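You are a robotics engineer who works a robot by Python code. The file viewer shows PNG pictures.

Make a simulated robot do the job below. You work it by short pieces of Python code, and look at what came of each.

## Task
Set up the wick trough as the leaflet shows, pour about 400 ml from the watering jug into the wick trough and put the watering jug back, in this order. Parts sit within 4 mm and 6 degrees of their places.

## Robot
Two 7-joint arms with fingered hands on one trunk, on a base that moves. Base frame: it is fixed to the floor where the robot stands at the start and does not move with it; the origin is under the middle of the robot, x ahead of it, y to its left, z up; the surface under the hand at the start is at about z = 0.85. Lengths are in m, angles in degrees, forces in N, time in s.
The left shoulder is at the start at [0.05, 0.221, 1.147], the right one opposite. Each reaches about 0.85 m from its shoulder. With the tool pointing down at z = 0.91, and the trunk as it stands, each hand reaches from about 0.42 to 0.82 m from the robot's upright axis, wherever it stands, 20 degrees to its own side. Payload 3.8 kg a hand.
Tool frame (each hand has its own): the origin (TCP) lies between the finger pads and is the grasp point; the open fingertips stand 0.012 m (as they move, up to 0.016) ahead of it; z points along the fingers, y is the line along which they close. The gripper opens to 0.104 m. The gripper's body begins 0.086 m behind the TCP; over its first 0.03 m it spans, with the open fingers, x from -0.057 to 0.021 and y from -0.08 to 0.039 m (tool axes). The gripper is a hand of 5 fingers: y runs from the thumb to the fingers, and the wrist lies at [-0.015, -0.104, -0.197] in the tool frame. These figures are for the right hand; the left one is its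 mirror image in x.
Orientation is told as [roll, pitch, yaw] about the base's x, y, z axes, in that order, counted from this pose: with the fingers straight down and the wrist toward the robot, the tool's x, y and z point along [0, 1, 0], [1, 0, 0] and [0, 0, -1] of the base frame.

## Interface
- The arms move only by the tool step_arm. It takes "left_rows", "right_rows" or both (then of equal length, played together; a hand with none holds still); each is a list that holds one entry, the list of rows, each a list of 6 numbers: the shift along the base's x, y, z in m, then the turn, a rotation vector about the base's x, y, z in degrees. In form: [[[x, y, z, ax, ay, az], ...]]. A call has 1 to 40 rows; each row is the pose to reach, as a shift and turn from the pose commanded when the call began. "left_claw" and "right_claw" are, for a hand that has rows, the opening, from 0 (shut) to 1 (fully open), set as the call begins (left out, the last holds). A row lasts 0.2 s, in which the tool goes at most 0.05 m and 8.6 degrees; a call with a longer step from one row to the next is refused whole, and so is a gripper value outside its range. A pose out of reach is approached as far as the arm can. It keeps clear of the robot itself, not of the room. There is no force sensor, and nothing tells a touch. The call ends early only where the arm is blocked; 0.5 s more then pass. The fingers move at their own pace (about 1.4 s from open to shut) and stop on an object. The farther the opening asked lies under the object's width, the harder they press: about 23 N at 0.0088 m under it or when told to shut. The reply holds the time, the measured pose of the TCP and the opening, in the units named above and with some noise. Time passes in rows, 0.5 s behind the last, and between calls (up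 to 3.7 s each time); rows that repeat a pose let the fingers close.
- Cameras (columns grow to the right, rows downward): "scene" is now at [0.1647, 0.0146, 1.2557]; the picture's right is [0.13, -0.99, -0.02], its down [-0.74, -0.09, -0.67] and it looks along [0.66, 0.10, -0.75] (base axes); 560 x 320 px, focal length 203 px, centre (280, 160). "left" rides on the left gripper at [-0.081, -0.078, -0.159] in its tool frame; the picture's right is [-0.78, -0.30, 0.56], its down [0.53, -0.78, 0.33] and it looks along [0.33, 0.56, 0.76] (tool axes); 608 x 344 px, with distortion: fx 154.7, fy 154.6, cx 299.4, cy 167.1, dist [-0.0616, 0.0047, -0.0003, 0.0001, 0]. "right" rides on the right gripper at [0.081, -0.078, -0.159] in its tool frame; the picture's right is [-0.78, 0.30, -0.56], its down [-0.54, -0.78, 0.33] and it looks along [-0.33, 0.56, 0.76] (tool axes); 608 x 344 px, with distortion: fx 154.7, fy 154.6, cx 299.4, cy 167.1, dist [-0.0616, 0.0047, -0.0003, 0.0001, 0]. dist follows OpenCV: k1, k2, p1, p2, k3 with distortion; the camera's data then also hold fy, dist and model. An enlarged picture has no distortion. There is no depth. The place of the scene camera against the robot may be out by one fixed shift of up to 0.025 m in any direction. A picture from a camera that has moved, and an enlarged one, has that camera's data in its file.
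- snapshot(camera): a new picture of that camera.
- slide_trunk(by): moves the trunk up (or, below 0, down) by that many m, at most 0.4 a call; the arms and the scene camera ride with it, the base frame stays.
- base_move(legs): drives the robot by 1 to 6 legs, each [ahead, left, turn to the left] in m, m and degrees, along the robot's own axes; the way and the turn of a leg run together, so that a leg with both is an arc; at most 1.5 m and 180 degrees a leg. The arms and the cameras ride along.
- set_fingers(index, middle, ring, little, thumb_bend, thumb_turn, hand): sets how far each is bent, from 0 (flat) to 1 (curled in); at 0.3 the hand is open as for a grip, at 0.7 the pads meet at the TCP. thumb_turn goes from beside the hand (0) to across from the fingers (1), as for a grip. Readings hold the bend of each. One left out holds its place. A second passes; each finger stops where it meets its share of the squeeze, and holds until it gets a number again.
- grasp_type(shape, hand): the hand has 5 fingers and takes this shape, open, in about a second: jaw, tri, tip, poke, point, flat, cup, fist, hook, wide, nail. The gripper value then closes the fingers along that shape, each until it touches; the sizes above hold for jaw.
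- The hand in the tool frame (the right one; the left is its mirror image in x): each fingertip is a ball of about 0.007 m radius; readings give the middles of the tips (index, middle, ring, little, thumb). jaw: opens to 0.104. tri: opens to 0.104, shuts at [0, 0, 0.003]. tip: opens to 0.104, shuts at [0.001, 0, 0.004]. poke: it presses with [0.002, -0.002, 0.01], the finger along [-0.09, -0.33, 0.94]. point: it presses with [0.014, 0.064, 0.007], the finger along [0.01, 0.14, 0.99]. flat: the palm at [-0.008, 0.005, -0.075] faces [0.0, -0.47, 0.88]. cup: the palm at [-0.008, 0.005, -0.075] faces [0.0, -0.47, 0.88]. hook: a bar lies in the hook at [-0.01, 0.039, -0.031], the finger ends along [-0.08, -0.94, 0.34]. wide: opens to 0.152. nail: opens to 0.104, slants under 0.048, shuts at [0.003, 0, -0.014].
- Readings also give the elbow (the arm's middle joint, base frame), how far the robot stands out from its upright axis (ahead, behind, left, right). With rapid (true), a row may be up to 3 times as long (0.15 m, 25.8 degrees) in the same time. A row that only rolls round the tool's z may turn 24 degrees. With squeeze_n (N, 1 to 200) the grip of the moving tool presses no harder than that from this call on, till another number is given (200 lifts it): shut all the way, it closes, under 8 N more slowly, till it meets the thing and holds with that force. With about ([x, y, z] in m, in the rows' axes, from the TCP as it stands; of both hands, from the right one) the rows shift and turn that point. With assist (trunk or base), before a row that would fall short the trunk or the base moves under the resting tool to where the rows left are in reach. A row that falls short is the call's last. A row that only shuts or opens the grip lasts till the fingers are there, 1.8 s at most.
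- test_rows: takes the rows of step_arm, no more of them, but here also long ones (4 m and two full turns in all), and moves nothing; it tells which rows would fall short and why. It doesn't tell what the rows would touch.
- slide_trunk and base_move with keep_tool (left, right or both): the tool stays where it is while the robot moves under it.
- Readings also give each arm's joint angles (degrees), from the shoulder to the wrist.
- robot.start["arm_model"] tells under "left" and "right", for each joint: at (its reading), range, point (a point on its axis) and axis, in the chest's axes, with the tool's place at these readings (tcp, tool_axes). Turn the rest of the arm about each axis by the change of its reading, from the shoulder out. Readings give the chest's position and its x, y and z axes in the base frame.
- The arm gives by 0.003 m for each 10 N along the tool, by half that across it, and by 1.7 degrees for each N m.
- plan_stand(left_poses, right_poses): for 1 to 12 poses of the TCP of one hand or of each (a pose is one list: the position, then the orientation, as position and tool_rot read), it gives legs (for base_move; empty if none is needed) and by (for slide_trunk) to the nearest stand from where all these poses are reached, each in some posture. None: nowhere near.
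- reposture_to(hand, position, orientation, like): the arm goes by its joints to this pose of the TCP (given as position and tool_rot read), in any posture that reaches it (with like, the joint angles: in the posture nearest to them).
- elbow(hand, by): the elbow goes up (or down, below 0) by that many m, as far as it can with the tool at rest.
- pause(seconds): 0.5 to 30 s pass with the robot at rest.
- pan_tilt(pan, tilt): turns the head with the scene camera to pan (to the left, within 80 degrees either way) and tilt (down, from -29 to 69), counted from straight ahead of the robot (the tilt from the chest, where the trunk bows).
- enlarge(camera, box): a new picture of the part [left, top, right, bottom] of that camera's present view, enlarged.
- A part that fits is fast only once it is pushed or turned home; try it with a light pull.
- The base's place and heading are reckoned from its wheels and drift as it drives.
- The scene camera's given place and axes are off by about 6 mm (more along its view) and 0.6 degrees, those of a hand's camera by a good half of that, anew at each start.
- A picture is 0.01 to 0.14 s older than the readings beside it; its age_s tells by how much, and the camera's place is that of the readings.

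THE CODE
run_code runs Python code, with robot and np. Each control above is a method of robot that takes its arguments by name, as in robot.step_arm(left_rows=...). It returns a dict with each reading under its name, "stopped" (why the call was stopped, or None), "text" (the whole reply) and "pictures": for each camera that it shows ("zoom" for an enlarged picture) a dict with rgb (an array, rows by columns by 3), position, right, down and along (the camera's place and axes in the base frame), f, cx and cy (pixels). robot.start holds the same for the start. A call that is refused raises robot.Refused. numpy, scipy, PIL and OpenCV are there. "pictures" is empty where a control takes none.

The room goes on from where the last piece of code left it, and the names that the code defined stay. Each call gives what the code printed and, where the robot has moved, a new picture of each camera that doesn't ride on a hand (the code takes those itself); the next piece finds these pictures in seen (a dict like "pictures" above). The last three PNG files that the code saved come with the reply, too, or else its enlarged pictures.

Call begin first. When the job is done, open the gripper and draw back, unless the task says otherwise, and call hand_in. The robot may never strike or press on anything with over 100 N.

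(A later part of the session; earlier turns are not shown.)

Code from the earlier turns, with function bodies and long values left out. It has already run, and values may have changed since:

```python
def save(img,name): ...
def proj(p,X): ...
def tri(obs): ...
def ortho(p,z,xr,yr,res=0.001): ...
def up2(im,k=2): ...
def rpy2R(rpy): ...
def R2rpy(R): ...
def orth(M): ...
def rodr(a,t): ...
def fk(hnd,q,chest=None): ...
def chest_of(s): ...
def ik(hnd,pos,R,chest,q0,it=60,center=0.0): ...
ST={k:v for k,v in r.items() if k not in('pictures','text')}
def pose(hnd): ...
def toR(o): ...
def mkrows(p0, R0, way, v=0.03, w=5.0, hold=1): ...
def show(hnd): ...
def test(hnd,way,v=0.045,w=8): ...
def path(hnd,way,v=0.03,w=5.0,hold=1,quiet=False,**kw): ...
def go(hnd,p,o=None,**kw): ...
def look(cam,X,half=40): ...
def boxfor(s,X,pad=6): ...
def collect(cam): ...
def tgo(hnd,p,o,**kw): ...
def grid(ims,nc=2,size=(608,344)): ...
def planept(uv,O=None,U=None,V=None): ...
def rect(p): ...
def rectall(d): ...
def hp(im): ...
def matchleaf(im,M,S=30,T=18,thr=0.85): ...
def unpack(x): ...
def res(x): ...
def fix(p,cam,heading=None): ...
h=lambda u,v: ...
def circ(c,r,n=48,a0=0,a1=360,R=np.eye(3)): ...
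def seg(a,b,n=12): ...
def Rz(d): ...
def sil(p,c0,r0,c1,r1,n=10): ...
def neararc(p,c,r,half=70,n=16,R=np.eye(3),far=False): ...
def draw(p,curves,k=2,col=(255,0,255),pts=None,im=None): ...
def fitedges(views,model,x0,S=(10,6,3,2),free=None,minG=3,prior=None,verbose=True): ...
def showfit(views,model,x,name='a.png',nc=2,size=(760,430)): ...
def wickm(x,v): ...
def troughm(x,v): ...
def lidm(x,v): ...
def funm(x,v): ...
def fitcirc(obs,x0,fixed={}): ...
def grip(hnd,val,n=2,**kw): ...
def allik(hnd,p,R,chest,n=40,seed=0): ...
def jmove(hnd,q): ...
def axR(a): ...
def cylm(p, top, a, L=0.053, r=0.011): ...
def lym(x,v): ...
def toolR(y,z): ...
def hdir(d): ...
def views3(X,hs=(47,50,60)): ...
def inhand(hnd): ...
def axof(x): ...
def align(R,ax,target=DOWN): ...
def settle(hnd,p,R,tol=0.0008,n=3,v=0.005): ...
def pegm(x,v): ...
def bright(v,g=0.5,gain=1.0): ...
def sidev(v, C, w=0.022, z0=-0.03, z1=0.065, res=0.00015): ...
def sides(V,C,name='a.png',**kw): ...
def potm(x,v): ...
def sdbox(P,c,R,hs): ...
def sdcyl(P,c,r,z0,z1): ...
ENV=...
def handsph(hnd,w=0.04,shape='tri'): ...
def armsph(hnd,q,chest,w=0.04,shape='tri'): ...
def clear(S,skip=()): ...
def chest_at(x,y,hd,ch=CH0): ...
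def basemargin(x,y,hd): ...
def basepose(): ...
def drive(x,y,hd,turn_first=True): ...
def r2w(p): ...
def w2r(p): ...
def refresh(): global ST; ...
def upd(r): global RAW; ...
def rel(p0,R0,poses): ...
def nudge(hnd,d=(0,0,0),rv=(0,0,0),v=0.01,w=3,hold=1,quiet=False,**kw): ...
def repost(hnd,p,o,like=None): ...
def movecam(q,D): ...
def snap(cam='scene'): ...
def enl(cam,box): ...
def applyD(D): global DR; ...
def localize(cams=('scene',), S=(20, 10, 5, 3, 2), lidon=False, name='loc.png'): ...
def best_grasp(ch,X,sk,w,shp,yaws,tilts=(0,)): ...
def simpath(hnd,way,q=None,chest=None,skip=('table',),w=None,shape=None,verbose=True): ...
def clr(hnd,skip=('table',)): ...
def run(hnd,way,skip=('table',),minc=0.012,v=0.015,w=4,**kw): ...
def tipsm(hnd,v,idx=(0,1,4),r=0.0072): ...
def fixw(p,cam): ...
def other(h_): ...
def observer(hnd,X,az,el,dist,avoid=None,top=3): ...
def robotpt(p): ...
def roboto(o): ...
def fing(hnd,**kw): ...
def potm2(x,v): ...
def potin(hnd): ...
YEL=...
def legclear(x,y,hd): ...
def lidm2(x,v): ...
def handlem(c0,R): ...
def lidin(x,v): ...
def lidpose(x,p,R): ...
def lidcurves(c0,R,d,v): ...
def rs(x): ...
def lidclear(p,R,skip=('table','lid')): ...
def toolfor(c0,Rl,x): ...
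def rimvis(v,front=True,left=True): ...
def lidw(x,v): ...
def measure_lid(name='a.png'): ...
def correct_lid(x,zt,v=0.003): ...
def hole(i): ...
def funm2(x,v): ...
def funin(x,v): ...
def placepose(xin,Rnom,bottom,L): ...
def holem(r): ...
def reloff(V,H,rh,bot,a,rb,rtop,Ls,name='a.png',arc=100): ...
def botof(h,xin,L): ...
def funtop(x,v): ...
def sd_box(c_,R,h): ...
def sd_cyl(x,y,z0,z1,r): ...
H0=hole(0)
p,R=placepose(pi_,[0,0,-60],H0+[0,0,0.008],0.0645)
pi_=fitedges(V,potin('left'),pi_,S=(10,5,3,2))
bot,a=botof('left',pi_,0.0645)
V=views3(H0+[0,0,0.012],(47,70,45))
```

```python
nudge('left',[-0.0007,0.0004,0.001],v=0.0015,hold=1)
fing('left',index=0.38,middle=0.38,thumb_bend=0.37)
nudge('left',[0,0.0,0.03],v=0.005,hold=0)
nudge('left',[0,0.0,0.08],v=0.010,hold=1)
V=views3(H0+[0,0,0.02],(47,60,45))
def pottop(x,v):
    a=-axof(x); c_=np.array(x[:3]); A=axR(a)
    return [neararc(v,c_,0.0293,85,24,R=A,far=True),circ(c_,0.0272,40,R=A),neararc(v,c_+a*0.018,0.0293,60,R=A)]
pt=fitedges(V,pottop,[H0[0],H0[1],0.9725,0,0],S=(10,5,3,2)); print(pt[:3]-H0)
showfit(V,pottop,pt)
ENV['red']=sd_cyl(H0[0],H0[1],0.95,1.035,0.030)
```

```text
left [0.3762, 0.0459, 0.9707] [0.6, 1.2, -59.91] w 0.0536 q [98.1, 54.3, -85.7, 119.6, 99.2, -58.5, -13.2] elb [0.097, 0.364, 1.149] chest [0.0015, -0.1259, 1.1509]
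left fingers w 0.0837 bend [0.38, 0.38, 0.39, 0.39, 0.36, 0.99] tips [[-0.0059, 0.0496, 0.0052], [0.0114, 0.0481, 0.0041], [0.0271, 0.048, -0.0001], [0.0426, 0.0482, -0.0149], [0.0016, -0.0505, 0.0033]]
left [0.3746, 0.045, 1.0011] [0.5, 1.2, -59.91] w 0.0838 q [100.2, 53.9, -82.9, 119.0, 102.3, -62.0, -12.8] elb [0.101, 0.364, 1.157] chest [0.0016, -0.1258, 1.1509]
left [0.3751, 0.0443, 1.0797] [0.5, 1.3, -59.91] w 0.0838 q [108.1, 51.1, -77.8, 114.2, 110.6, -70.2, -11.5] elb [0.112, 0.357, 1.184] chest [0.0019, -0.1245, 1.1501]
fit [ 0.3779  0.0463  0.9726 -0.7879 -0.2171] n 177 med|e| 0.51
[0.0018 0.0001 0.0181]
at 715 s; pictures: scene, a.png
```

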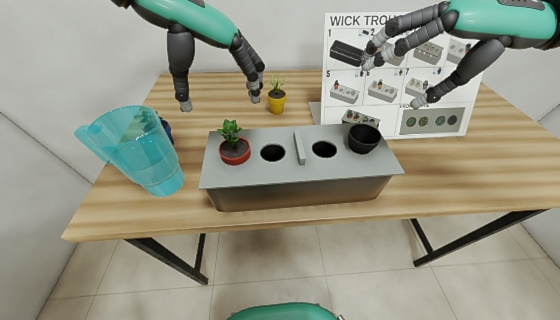

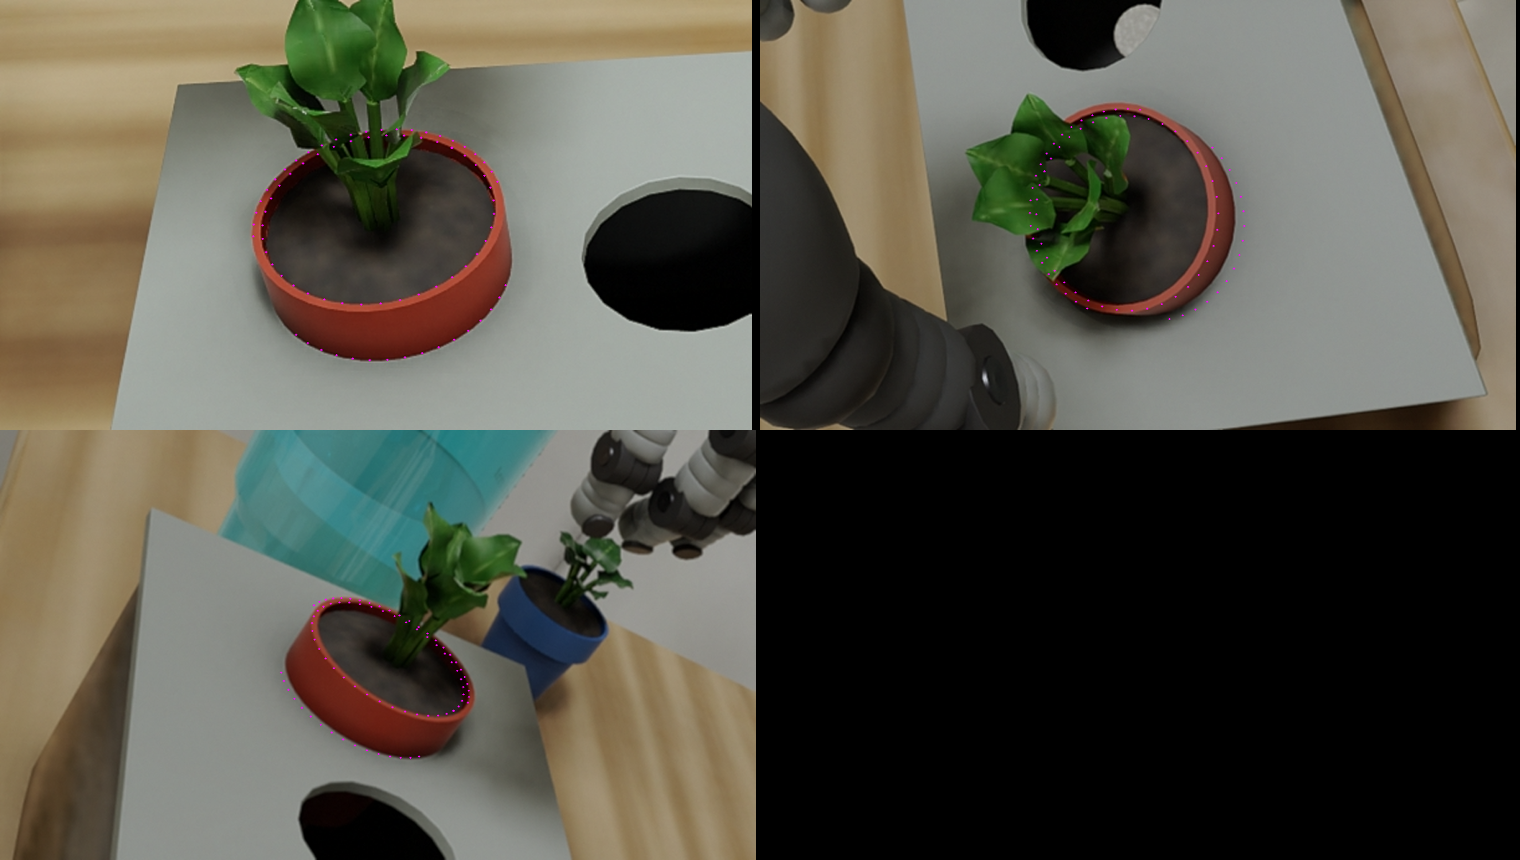

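```python
H1=hole(1); H2=hole(2)
for yaw,yp in((-40,0),(-20,0),(-20,-12)):
    o=[0,0,yaw]; off=-rpy2R(o)@np.array([0.0015,0,0]); P=np.array([YEL[0],YEL[1],0.9115])+off
    print(yaw,yp); simpath('left',[([0.45,0.04,1.12],[0,0,-55]),(P+[0,0,0.18],o),(P,o),(P+[0,0,0.15],o),(H1+[0.07,0,0.11],[0,0,yp]),(H1+[0,0,0.11],[0,0,yp]),(H1+[0,0,0.017],[0,0,yp])],skip=('table','yel','lid','trough'),w=0.081,shape='jaw')
```

```text
-40 0
[0.45 0.04 1.12] [  0.   0. -55.] err 0.0002 q [111.  39. -78.  95. 110. -73. -12.] elb [0.16 0.32 1.21] clear 0.040 red 14
[0.664 0.025 1.092] [  0.   0. -40.] err 0.0134 q [111. -13. -80.   5. 108. -74. -39.] elb [0.26 0.08 1.21] clear 0.054 leaf 16
[0.664 0.025 0.912] [  0.   0. -40.] err 0.0117 q [ 94.  -4. -85.  23. 104. -57. -36.] elb [0.27 0.13 1.12] clear 0.047 jug 36
[0.664 0.025 1.062] [  0.   0. -40.] err 0.0057 q [108.  -7. -81.  17. 106. -70. -34.] elb [0.26 0.12 1.2 ] clear 0.049 jug 36
[ 0.468 -0.024  1.064] [-0.  0.  0.] err 0.0002 q [124.  26. -97. 107.  80. -72.  68.] elb [0.18 0.27 1.26] clear 0.051 red 11
[ 0.398 -0.024  1.064] [ 0.  0. -0.] err 0.0002 q [128.  32. -96. 122.  81. -75.  76.] elb [0.16 0.29 1.27] clear 0.040 red 11
[ 0.398 -0.024  0.972] [0. 0. 0.] err 0.0001 q [ 120.   31. -105.  126.   66.  -70.   85.] elb [0.18 0.29 1.24] clear 0.010 red 4
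-20 0
[0.45 0.04 1.12] [  0.   0. -55.] err 0.0002 q [111.  39. -78.  95. 110. -73. -12.] elb [0.16 0.32 1.21] clear 0.040 red 14
[0.665 0.025 1.092] [  0.   0. -20.] err 0.0001 q [112.  -2. -87.  31.  97. -66.  -3.] elb [0.26 0.14 1.21] clear 0.070 leaf 16
[0.665 0.025 0.912] [  0.   0. -20.] err 0.0001 q [ 97.   4. -95.  44.  90. -48.   4.] elb [0.26 0.17 1.13] clear 0.048 jug 36
[0.665 0.025 1.062] [  0.   0. -20.] err 0.0002 q [109.   1. -89.  37.  96. -63.  -0.] elb [0.26 0.16 1.2 ] clear 0.051 jug 36
[ 0.468 -0.024  1.064] [-0.  0.  0.] err 0.0001 q [124.  26. -97. 107.  80. -72.  68.] elb [0.18 0.27 1.26] clear 0.051 red 11
[ 0.398 -0.024  1.064] [ 0.  0. -0.] err 0.0002 q [128.  32. -96. 122.  81. -75.  76.] elb [0.16 0.29 1.27] clear 0.040 red 11
[ 0.398 -0.024  0.972] [0. 0. 0.] err 0.0001 q [ 120.   31. -105.  126.   66.  -70.   85.] elb [0.18 0.29 1.24] clear 0.010 red 4
-20 -12
[0.45 0.04 1.12] [  0.   0. -55.] err 0.0002 q [111.  39. -78.  95. 110. -73. -12.] elb [0.16 0.32 1.21] clear 0.040 red 14
[0.665 0.025 1.092] [  0.   0. -20.] err 0.0001 q [112.  -2. -87.  31.  97. -66.  -3.] elb [0.26 0.14 1.21] clear 0.070 leaf 16
[0.665 0.025 0.912] [  0.   0. -20.] err 0.0001 q [ 97.   4. -95.  44.  90. -48.   4.] elb [0.26 0.17 1.13] clear 0.048 jug 36
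[0.665 0.025 1.062] [  0.   0. -20.] err 0.0002 q [109.   1. -89.  37.  96. -63.  -0.] elb [0.26 0.16 1.2 ] clear 0.051 jug 36
[ 0.468 -0.024  1.064] [  0.   0. -12.] err 0.0001 q [122.  29. -95. 107.  82. -67.  54.] elb [0.18 0.28 1.25] clear 0.044 red 11
[ 0.398 -0.024  1.064] [  0.   0. -12.] err 0.0002 q [125.  36. -94. 122.  82. -69.  62.] elb [0.15 0.31 1.26] clear 0.032 red 11
[ 0.398 -0.024  0.972] [  0.   0. -12.] err 0.0001 q [ 117.   36. -103.  126.   66.  -64.   70.] elb [0.17 0.31 1.22] clear 0.008 handle 15
at 715 s; pictures: none, as the robot has not moved
```

```python
print([j['range'] for j in robot.start['arm_model']['left']['joints']] if 'joints' in robot.start['arm_model']['left'] else robot.start['arm_model']['left'])
o=[0,0,-15]; offL=-rpy2R(o)@np.array([0.0015,0,0]); P=np.array([YEL[0],YEL[1],0.9115])+offL
run('left',[([0.40,0.04,1.12],[0,0,-58]),([0.55,0.04,1.12],[0,0,-20]),(P+[0,0,0.16],o),(P+[0,0,0.095],o)],skip=('table',),v=0.015)
settle('left',P+[0,0,0.095],o)
X=np.array([YEL[0],YEL[1],0.92])
V=views3(X,(47,60,45))
x0=[YEL[0],YEL[1],0.9145,0.0293,0.0272,0.018]
xl=fitedges(V[1:2],potm2,x0,free=[0,1],S=(20,10,5,3,2))
xs=fitedges(V[:1],potm2,x0,free=[0,1],S=(10,5,3,2))
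xa=fitedges(V[:2],potm2,xl,free=[0,1,2],S=(10,5,3,2))
showfit(V,potm2,xa)
```

```text
{'at': [122.04, 44.05, -63.73, 99.53, -96.75, 108.23, -127.7], 'range': [[-66.0, 170.0], [-23.0, 147.0], [-147.0, 147.0], [2.0, 144.0], [-164.0, 164.0], [-115.0, 115.0], [-172.0, 172.0]], 'point': [[0.0397, 0.1521, 0.0002], [0.0397, 0.2211, 0.0002], [0.0931, 0.282, 0.0336], [0.2263, 0.4051, 0.1325], [0.2653, 0.3434, 0.2135], [0.3073, 0.176, 0.3547], [0.3463, 0.1759, 0.3159]], 'axis': [[0.0, -1.0, 0.0], [-0.5308, 0.0, 0.8475], [-0.6091, -0.6953, -0.3815], [0.7367, -0.3181, -0.5967], [-0.1886, 0.7508, -0.6331], [0.5582, 0.6123, 0.5599], [-0.7084, 0.0005, 0.7058]], 'slides': [False, False, False, False, False, False, False], 'tcp': [0.4386, 0.1608, 0.1742], 'tool_axes': [[-0.0004, 1.0, -0.0011], [0.99, 0.0006, 0.141], [0.141, -0.001, -0.99]]}
[0.4  0.04 1.12] [  0.   0. -58.] err 0.0000 q [111.  46. -76. 106. 113. -73. -11.] elb [0.13 0.34 1.2 ] clear 0.042 red 14
[0.55 0.04 1.12] [  0.   0. -20.] err 0.0001 q [117.  26. -87.  81.  93. -68.  21.] elb [0.2  0.27 1.23] clear 0.074 red 11
[0.665 0.025 1.072] [  0.   0. -15.] err 0.0001 q [110.   1. -89.  38.  92. -64.   7.] elb [0.26 0.16 1.21] clear 0.077 leaf 16
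[0.665 0.025 1.006] [  0.   0. -15.] err 0.0002 q [105.   4. -92.  45.  89. -57.  11.] elb [0.26 0.17 1.18] clear 0.023 yel 14
left [0.4006, 0.0404, 1.1215] [-0.1, 0.0, -58.51] w 0.0838 q [112.4, 46.2, -77.3, 106.0, 113.8, -72.5, -11.5] elb [0.13, 0.342, 1.201] chest [0.0014, -0.1261, 1.1491]
left [0.5502, 0.04, 1.12] [0.2, -0.3, -19.71] w 0.0838 q [119.1, 26.3, -89.3, 80.9, 93.8, -67.5, 21.2] elb [0.195, 0.27, 1.239] chest [0.0021, -0.1253, 1.147]
left [0.6644, 0.0251, 1.0707] [-0.3, 0.4, -15.01] w 0.0838 q [110.8, 0.5, -88.2, 37.4, 92.4, -64.4, 6.5] elb [0.259, 0.154, 1.2] chest [0.0035, -0.1245, 1.1458]
left [0.6675, 0.0263, 1.0064] [0.0, -0.1, -14.91] w 0.0838 q [106.6, 4.0, -93.9, 44.8, 91.6, -56.9, 10.8] elb [0.258, 0.171, 1.179] chest [0.0037, -0.1242, 1.1456]
clear now 0.022 yel 11
left [0.6656, 0.0244, 1.0074] [0.4, 0.2, -14.81] w 0.0838 q [106.8, 4.2, -94.0, 45.5, 91.0, -57.2, 11.5] elb [0.257, 0.174, 1.182] chest [0.0036, -0.1243, 1.1456]
fit [0.6683 0.026  0.9145 0.0293 0.0272 0.018 ] n 69 med|e| 0.25
fit [0.6647 0.0265 0.9145 0.0293 0.0272 0.018 ] n 67 med|e| 0.16
fit [0.6691 0.027  0.9115 0.0293 0.0272 0.018 ] n 126 med|e| 0.56
at 726 s; pictures: scene, a.png
```

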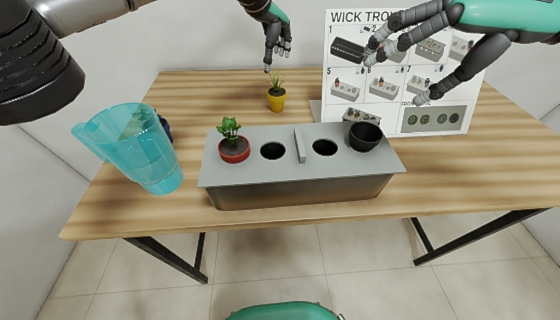

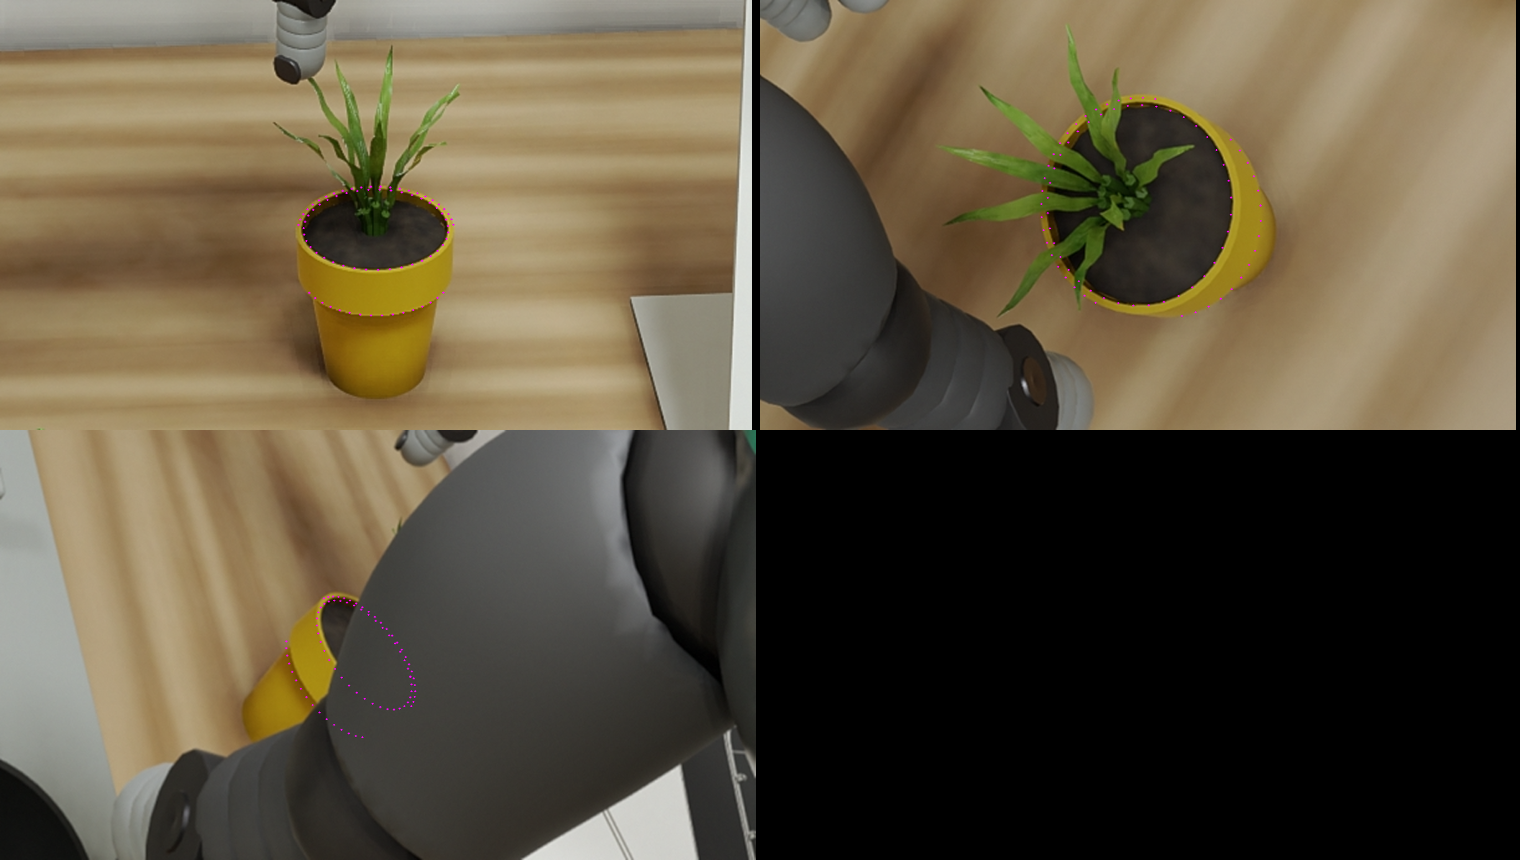

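```python
YP=np.array([0.667,0.0258,0.9145]); P=np.array([YP[0],YP[1],0.9115])+offL
go('left',P+[0,0,0.03],o,v=0.007); settle('left',P+[0,0,0.03],o)
go('left',P,o,v=0.005); settle('left',P,o)
V=views3(X,(47,80,45))[:2]
xl=fitedges(V[1:2],potm2,[YP[0],YP[1],0.9145,0.0293,0.0272,0.018],free=[0,1],S=(10,5,3,2))
save(grid([draw(v,potm2(xl,v)+tipsm('left',v)) for v in V],2,(760,430)),'a.png')
print(pose('left')[1].T@(xl[:3]-pose('left')[0]))
```

```text
left [0.6658, 0.0242, 0.9398] [0.0, 0.0, -15.51] w 0.0838 q [100.4, 5.0, -94.9, 47.1, 87.2, -51.5, 12.5] elb [0.257, 0.179, 1.148] chest [0.0035, -0.1242, 1.1456]
left [0.6669, 0.0265, 0.9394] [0.0, 0.1, -15.11] w 0.0838 q [100.4, 4.8, -94.8, 46.7, 86.9, -51.6, 12.8] elb [0.259, 0.179, 1.147] chest [0.0036, -0.1242, 1.1456]
left [0.668, 0.023, 0.9124] [0.0, 0.2, -14.31] w 0.0838 q [97.8, 4.1, -95.4, 45.9, 85.0, -49.4, 13.8] elb [0.262, 0.174, 1.131] chest [0.0035, -0.1243, 1.1456]
left [0.6662, 0.0239, 0.9116] [-0.1, -0.3, -15.31] w 0.0838 q [97.5, 5.1, -95.2, 47.1, 85.0, -48.8, 13.3] elb [0.261, 0.182, 1.132] chest [0.0036, -0.1243, 1.1456]
fit [0.6667 0.026  0.9145 0.0293 0.0272 0.018 ] n 59 med|e| 0.23
[ 0.0022 -0.0001 -0.0029]
at 734 s; pictures: scene, a.png
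```

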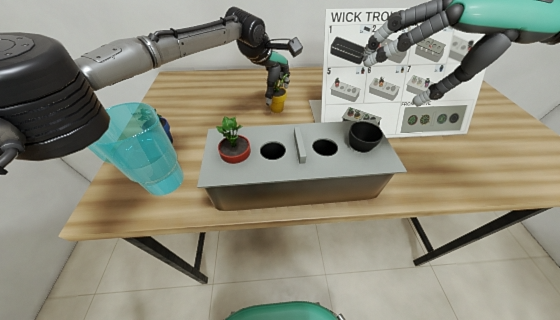

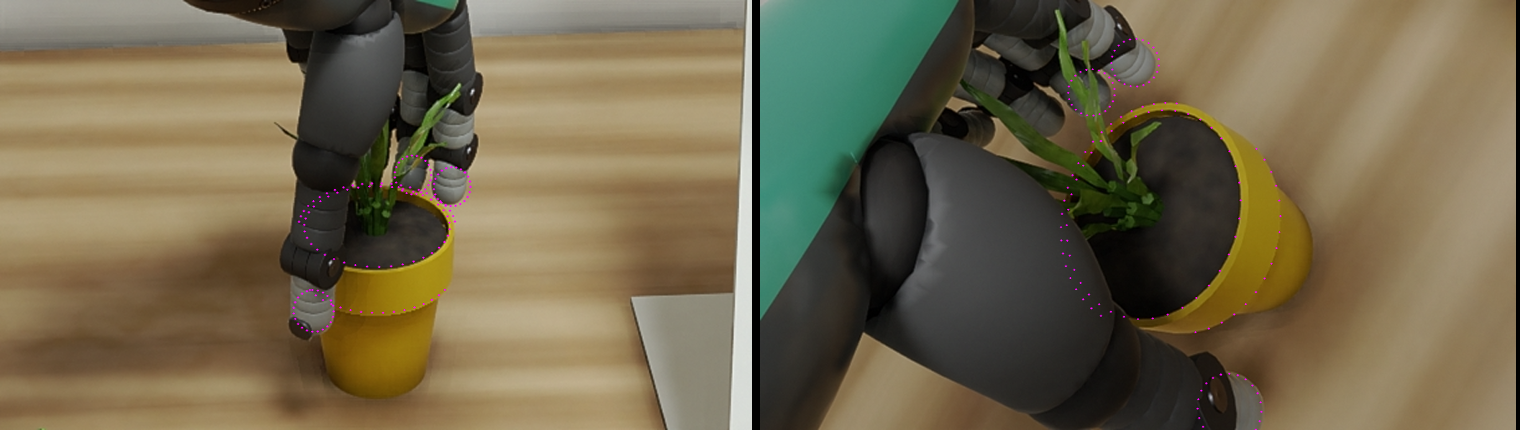

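```python
fing('left',index=0.56,middle=0.56,thumb_bend=0.54)
nudge('left',[0,0,0.015],v=0.004,hold=1); print(ST['left_fingertips'])
s1=look('left',pose('left')[0],80)
if 0.048<ST['left_width']<0.06:
    nudge('left',[-0.02,0,0.125],v=0.012,hold=2); print(ST['left_fingertips'])
X=pose('left')[0]+[0,0,-0.025]
V=views3(X,(47,80,60))
pi_=fitedges(V[:2],potin('left'),[0.002,0,-0.002,0,0],S=(20,10,5,3,2))
save(grid([draw(v,potin('left')(pi_,v)) for v in V]+[s1['rgb']],2,(760,430)),'a.png')
```

```text
left fingers w 0.0536 bend [0.49, 0.5, 0.39, 0.39, 0.46, 0.99] tips [[-0.0055, 0.0324, 0.0063], [0.0117, 0.032, 0.0039], [0.0271, 0.048, -0.0001], [0.0426, 0.0482, -0.0149], [-0.0018, -0.036, 0.003]]
left [0.6654, 0.0242, 0.9255] [-0.1, -0.3, -15.31] w 0.0538 q [99.4, 5.2, -96.2, 47.5, 86.9, -49.5, 13.4] elb [0.258, 0.18, 1.142] chest [0.0027, -0.1245, 1.1478]
[[-0.0055, 0.0324, 0.0063], [0.0117, 0.0323, 0.0049], [0.0271, 0.048, -0.0001], [0.0426, 0.0482, -0.0149], [-0.0025, -0.0361, 0.0048]]
left [0.6444, 0.0243, 1.0501] [-0.1, -0.3, -15.31] w 0.0537 q [110.3, 8.8, -91.1, 53.5, 90.0, -61.2, 15.0] elb [0.247, 0.196, 1.201] chest [0.0027, -0.1245, 1.1474]
[[-0.0055, 0.0324, 0.0063], [0.0117, 0.0323, 0.0049], [0.0271, 0.048, -0.0001], [0.0426, 0.0482, -0.0149], [-0.0025, -0.0361, 0.0048]]
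fit [ 0.0024  0.0006 -0.0024 -0.6333  0.0518] n 132 med|e| 0.64
at 739 s; pictures: scene, a.png
```

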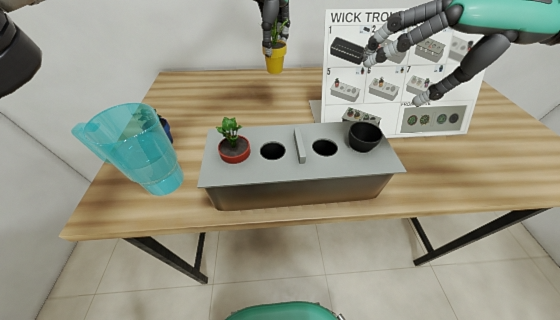

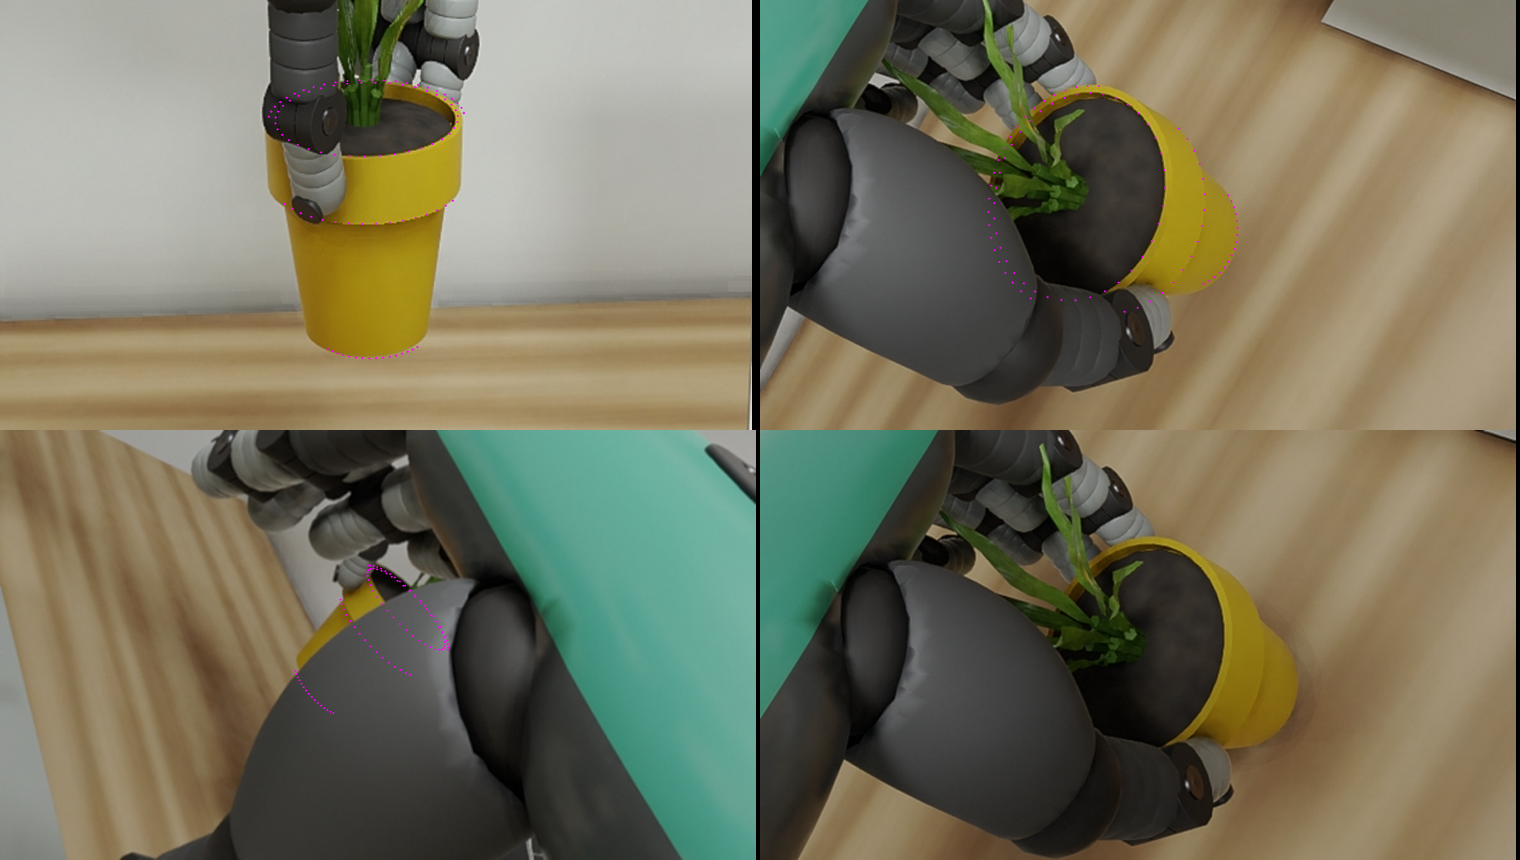

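```python
def armgap(h,p,o):
    ch=chest_of(ST); q,e=ik(h,np.array(p),toR(o),ch,np.array(ST[h+'_joint angles']),80); A=armsph(h,q,ch,0.08,'jaw'); oh=other(h); B=armsph(oh,ST[oh+'_joint angles'],ch,0.084,'jaw')
    return (np.linalg.norm(A[:,None,:3]-B[None,:,:3],axis=2)-A[:,None,3]-B[None,:,3]).min()
ENV.pop('yel',None)
run('right',[([0.455,-0.265,1.10],[0,-30,85])])
p,R=placepose(pi_,[0,0,-3],H1+[0,0,0.045],0.0645); print('gap',armgap('left',p,R))
run('left',[(p+[0.10,0.02,0.01],R),(p,R)],v=0.012)
p,R=placepose(pi_,[0,0,-3],H1+[0,0,0.008],0.0645)
go('left',p,R,v=0.006); settle('left',p,R)
V=views3(H1+[0,0,0.025],(47,70,45))
pi_=fitedges(V,potin('left'),pi_,S=(10,5,3,2))
bot,a=botof('left',pi_,0.0645); print(bot-H1,a)
o_=reloff(V,H1,0.0255,bot,a,0.019,0.0225,0.032)
```

```text
[ 0.455 -0.265  1.1  ] [ -0. -30.  85.] err 0.0001 q [105.  99. -83. 116. 150. -61. -59.] elb [ 0.17 -0.61  1.14] clear 0.081 funnel 11
right [0.4539, -0.2644, 1.1001] [0.0, -30.0, 85.19] w 0.0844 q [104.1, 98.8, -81.8, 116.0, 149.8, -61.2, -59.6] elb [0.175, -0.613, 1.145] chest [0.0028, -0.1244, 1.1474]
clear now 0.109 funnel 11
gap 0.1588897377875439
[ 0.497 -0.006  1.072] [ 1.  0. -3.] err 0.0001 q [122.  26. -95. 100.  80. -71.  58.] elb [0.19 0.27 1.25] clear 0.069 red 11
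[ 0.397 -0.026  1.062] [ 1.  0. -3.] err 0.0002 q [126.  33. -94. 122.  80. -76.  73.] elb [0.16 0.29 1.26] clear 0.037 red 11
left [0.4999, -0.0066, 1.0725] [0.6, 0.0, -3.21] w 0.0537 q [123.1, 26.2, -96.0, 99.8, 81.5, -70.1, 57.7] elb [0.187, 0.271, 1.25] chest [0.0037, -0.1251, 1.1455]
left [0.3956, -0.0248, 1.0623] [0.6, -0.1, -2.81] w 0.0537 q [127.6, 33.1, -94.9, 122.3, 81.0, -74.6, 73.6] elb [0.157, 0.293, 1.265] chest [0.0026, -0.1244, 1.147]
clear now 0.040 red 22
left [0.3965, -0.0268, 1.024] [0.6, 0.0, -2.81] w 0.0537 q [124.8, 32.7, -98.8, 124.6, 75.2, -72.1, 77.4] elb [0.164, 0.292, 1.255] chest [0.0038, -0.1239, 1.1472]
left [0.3966, -0.0256, 1.0242] [0.9, 0.3, -3.31] w 0.0537 q [124.7, 32.4, -98.8, 124.1, 75.3, -72.1, 76.4] elb [0.166, 0.293, 1.252] chest [0.0038, -0.124, 1.1472]
fit [ 0.0018 -0.0005 -0.0012 -0.5221 -1.6871] n 161 med|e| 0.53
[-0.0037  0.0006  0.0065] [-0.0342  0.0086 -0.9994]
e [ 0.25 -0.97] lat mm -1.0 depth mm -3.9 hole [0.2 0.3]
e [ 0.7  -0.71] lat mm -2.54 depth mm -3.11 hole [ 2.7 -0.4]
e [ 1.   -0.09] lat mm -2.94 depth mm 0.22 hole [2.2 1.1]
offset mm [-3.    0.38]
at 750 s; pictures: scene, a.png
```

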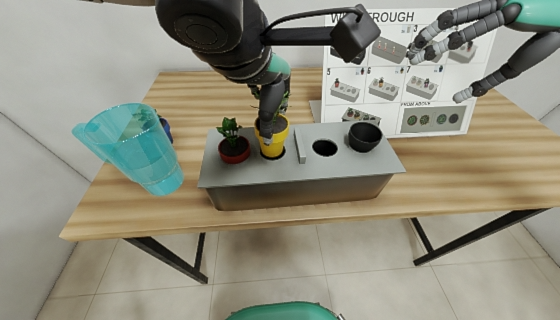

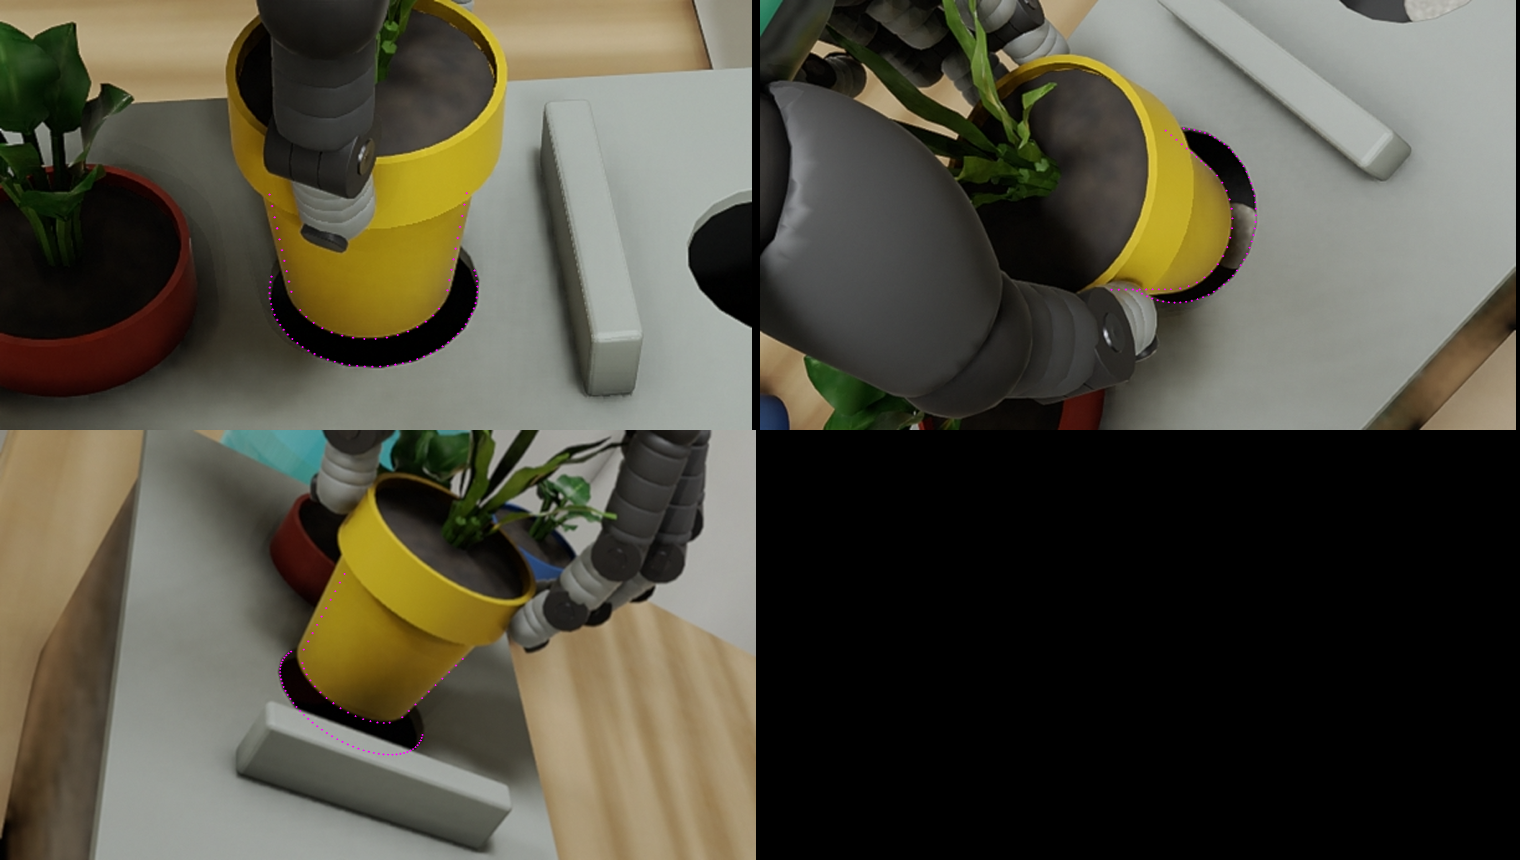

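```python
nudge('left',[0.0012,0.0,-0.003],rv=[-0.4,-1.5,0],v=0.002,w=0.7,hold=1)
nudge('left',[0,0,-0.028],v=0.004,hold=2)
V=views3(H1+[0,0,0.015],(47,70,45))
_=sides([V[0],V[2]],H1,'b.png',w=0.036,z0=-0.03,z1=0.05)
print(ST['left_fingertips'])
```

```text
left [0.3979, -0.0248, 1.022] [0.5, -1.1, -3.21] w 0.0537 q [124.3, 33.1, -99.1, 125.0, 73.4, -71.3, 77.4] elb [0.164, 0.296, 1.249] chest [0.0038, -0.1239, 1.1472]
left [0.4001, -0.025, 0.9933] [0.5, -1.1, -3.21] w 0.0537 q [121.5, 32.5, -101.5, 126.0, 68.4, -70.1, 80.0] elb [0.168, 0.296, 1.241] chest [0.0037, -0.1239, 1.1472]
right dirs [array([ 0.2475, -0.9689]), array([ 0.9961, -0.0883])]
[[-0.0055, 0.0324, 0.0063], [0.0117, 0.0323, 0.0049], [0.0271, 0.048, -0.0001], [0.0426, 0.0482, -0.0149], [-0.0025, -0.0361, 0.0048]]
at 753 s; pictures: scene, b.png
```

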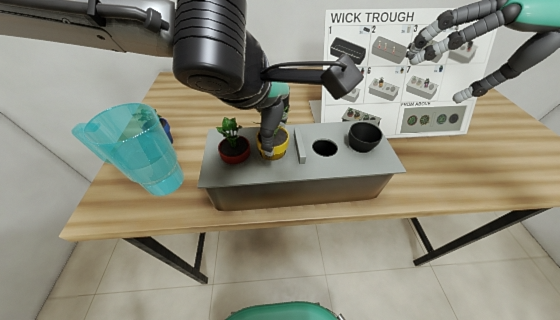

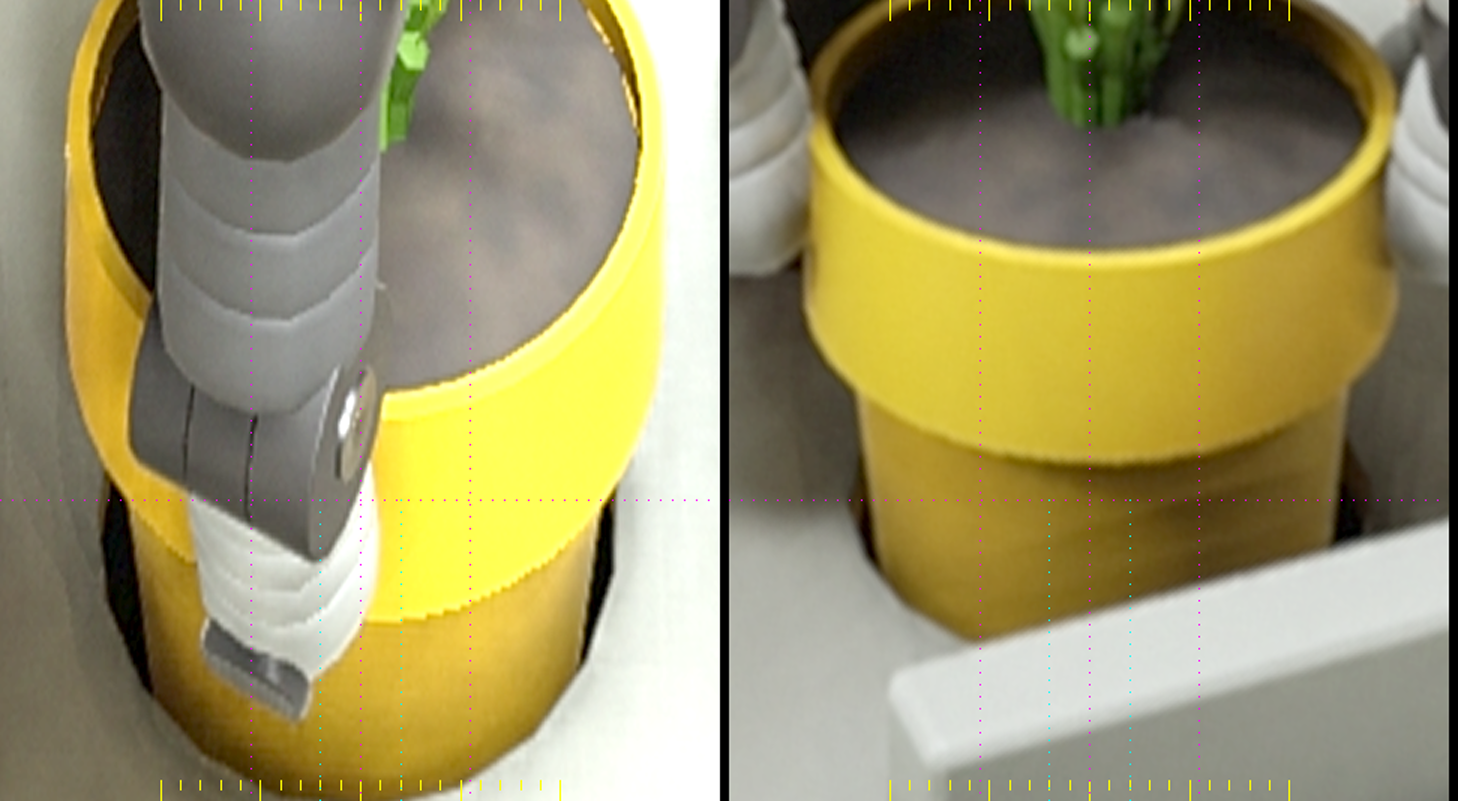

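```python
nudge('left',[0.0002,0.0005,-0.018],v=0.003,hold=2)
V=views3(H1+[0,0,0.012],(47,70,45))
_=sides([V[0],V[2]],H1,'a.png',w=0.036,z0=-0.04,z1=0.04)
for i in range(2):
    nudge('left',[0,0.0,-0.0028],v=0.0015,hold=2); print(ST['left_fingertips'])
V=views3(H1+[0,0,0.012],(47,70,45))
_=sides([V[0],V[2]],H1,'b.png',w=0.036,z0=-0.04,z1=0.04)
```

```text
left [0.3991, -0.0244, 0.975] [0.5, -1.1, -3.21] w 0.0537 q [120.2, 32.3, -103.8, 126.5, 65.3, -68.8, 81.8] elb [0.172, 0.295, 1.233] chest [0.0037, -0.1239, 1.1479]
right dirs [array([ 0.2478, -0.9688]), array([ 0.9961, -0.0883])]
left [0.3993, -0.0253, 0.9726] [0.5, -1.1, -3.21] w 0.0537 q [119.9, 32.2, -104.1, 126.6, 64.7, -68.8, 82.1] elb [0.177, 0.297, 1.233] chest [0.0038, -0.1239, 1.1479]
[[-0.0061, 0.0328, 0.0063], [0.0124, 0.0332, 0.005], [0.0271, 0.048, -0.0001], [0.0426, 0.0482, -0.0149], [-0.0025, -0.0361, 0.0048]]
left [0.4002, -0.025, 0.9697] [0.5, -1.0, -3.21] w 0.0537 q [119.7, 32.2, -104.1, 126.5, 64.6, -68.7, 82.0] elb [0.176, 0.299, 1.23] chest [0.0036, -0.1239, 1.148]
[[-0.0061, 0.0328, 0.0063], [0.0124, 0.0332, 0.005], [0.0271, 0.048, -0.0001], [0.0426, 0.0482, -0.0149], [-0.0025, -0.0361, 0.0048]]
right dirs [array([ 0.2477, -0.9688]), array([ 0.9961, -0.0883])]
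at 757 s; pictures: scene, a.png, b.png
```

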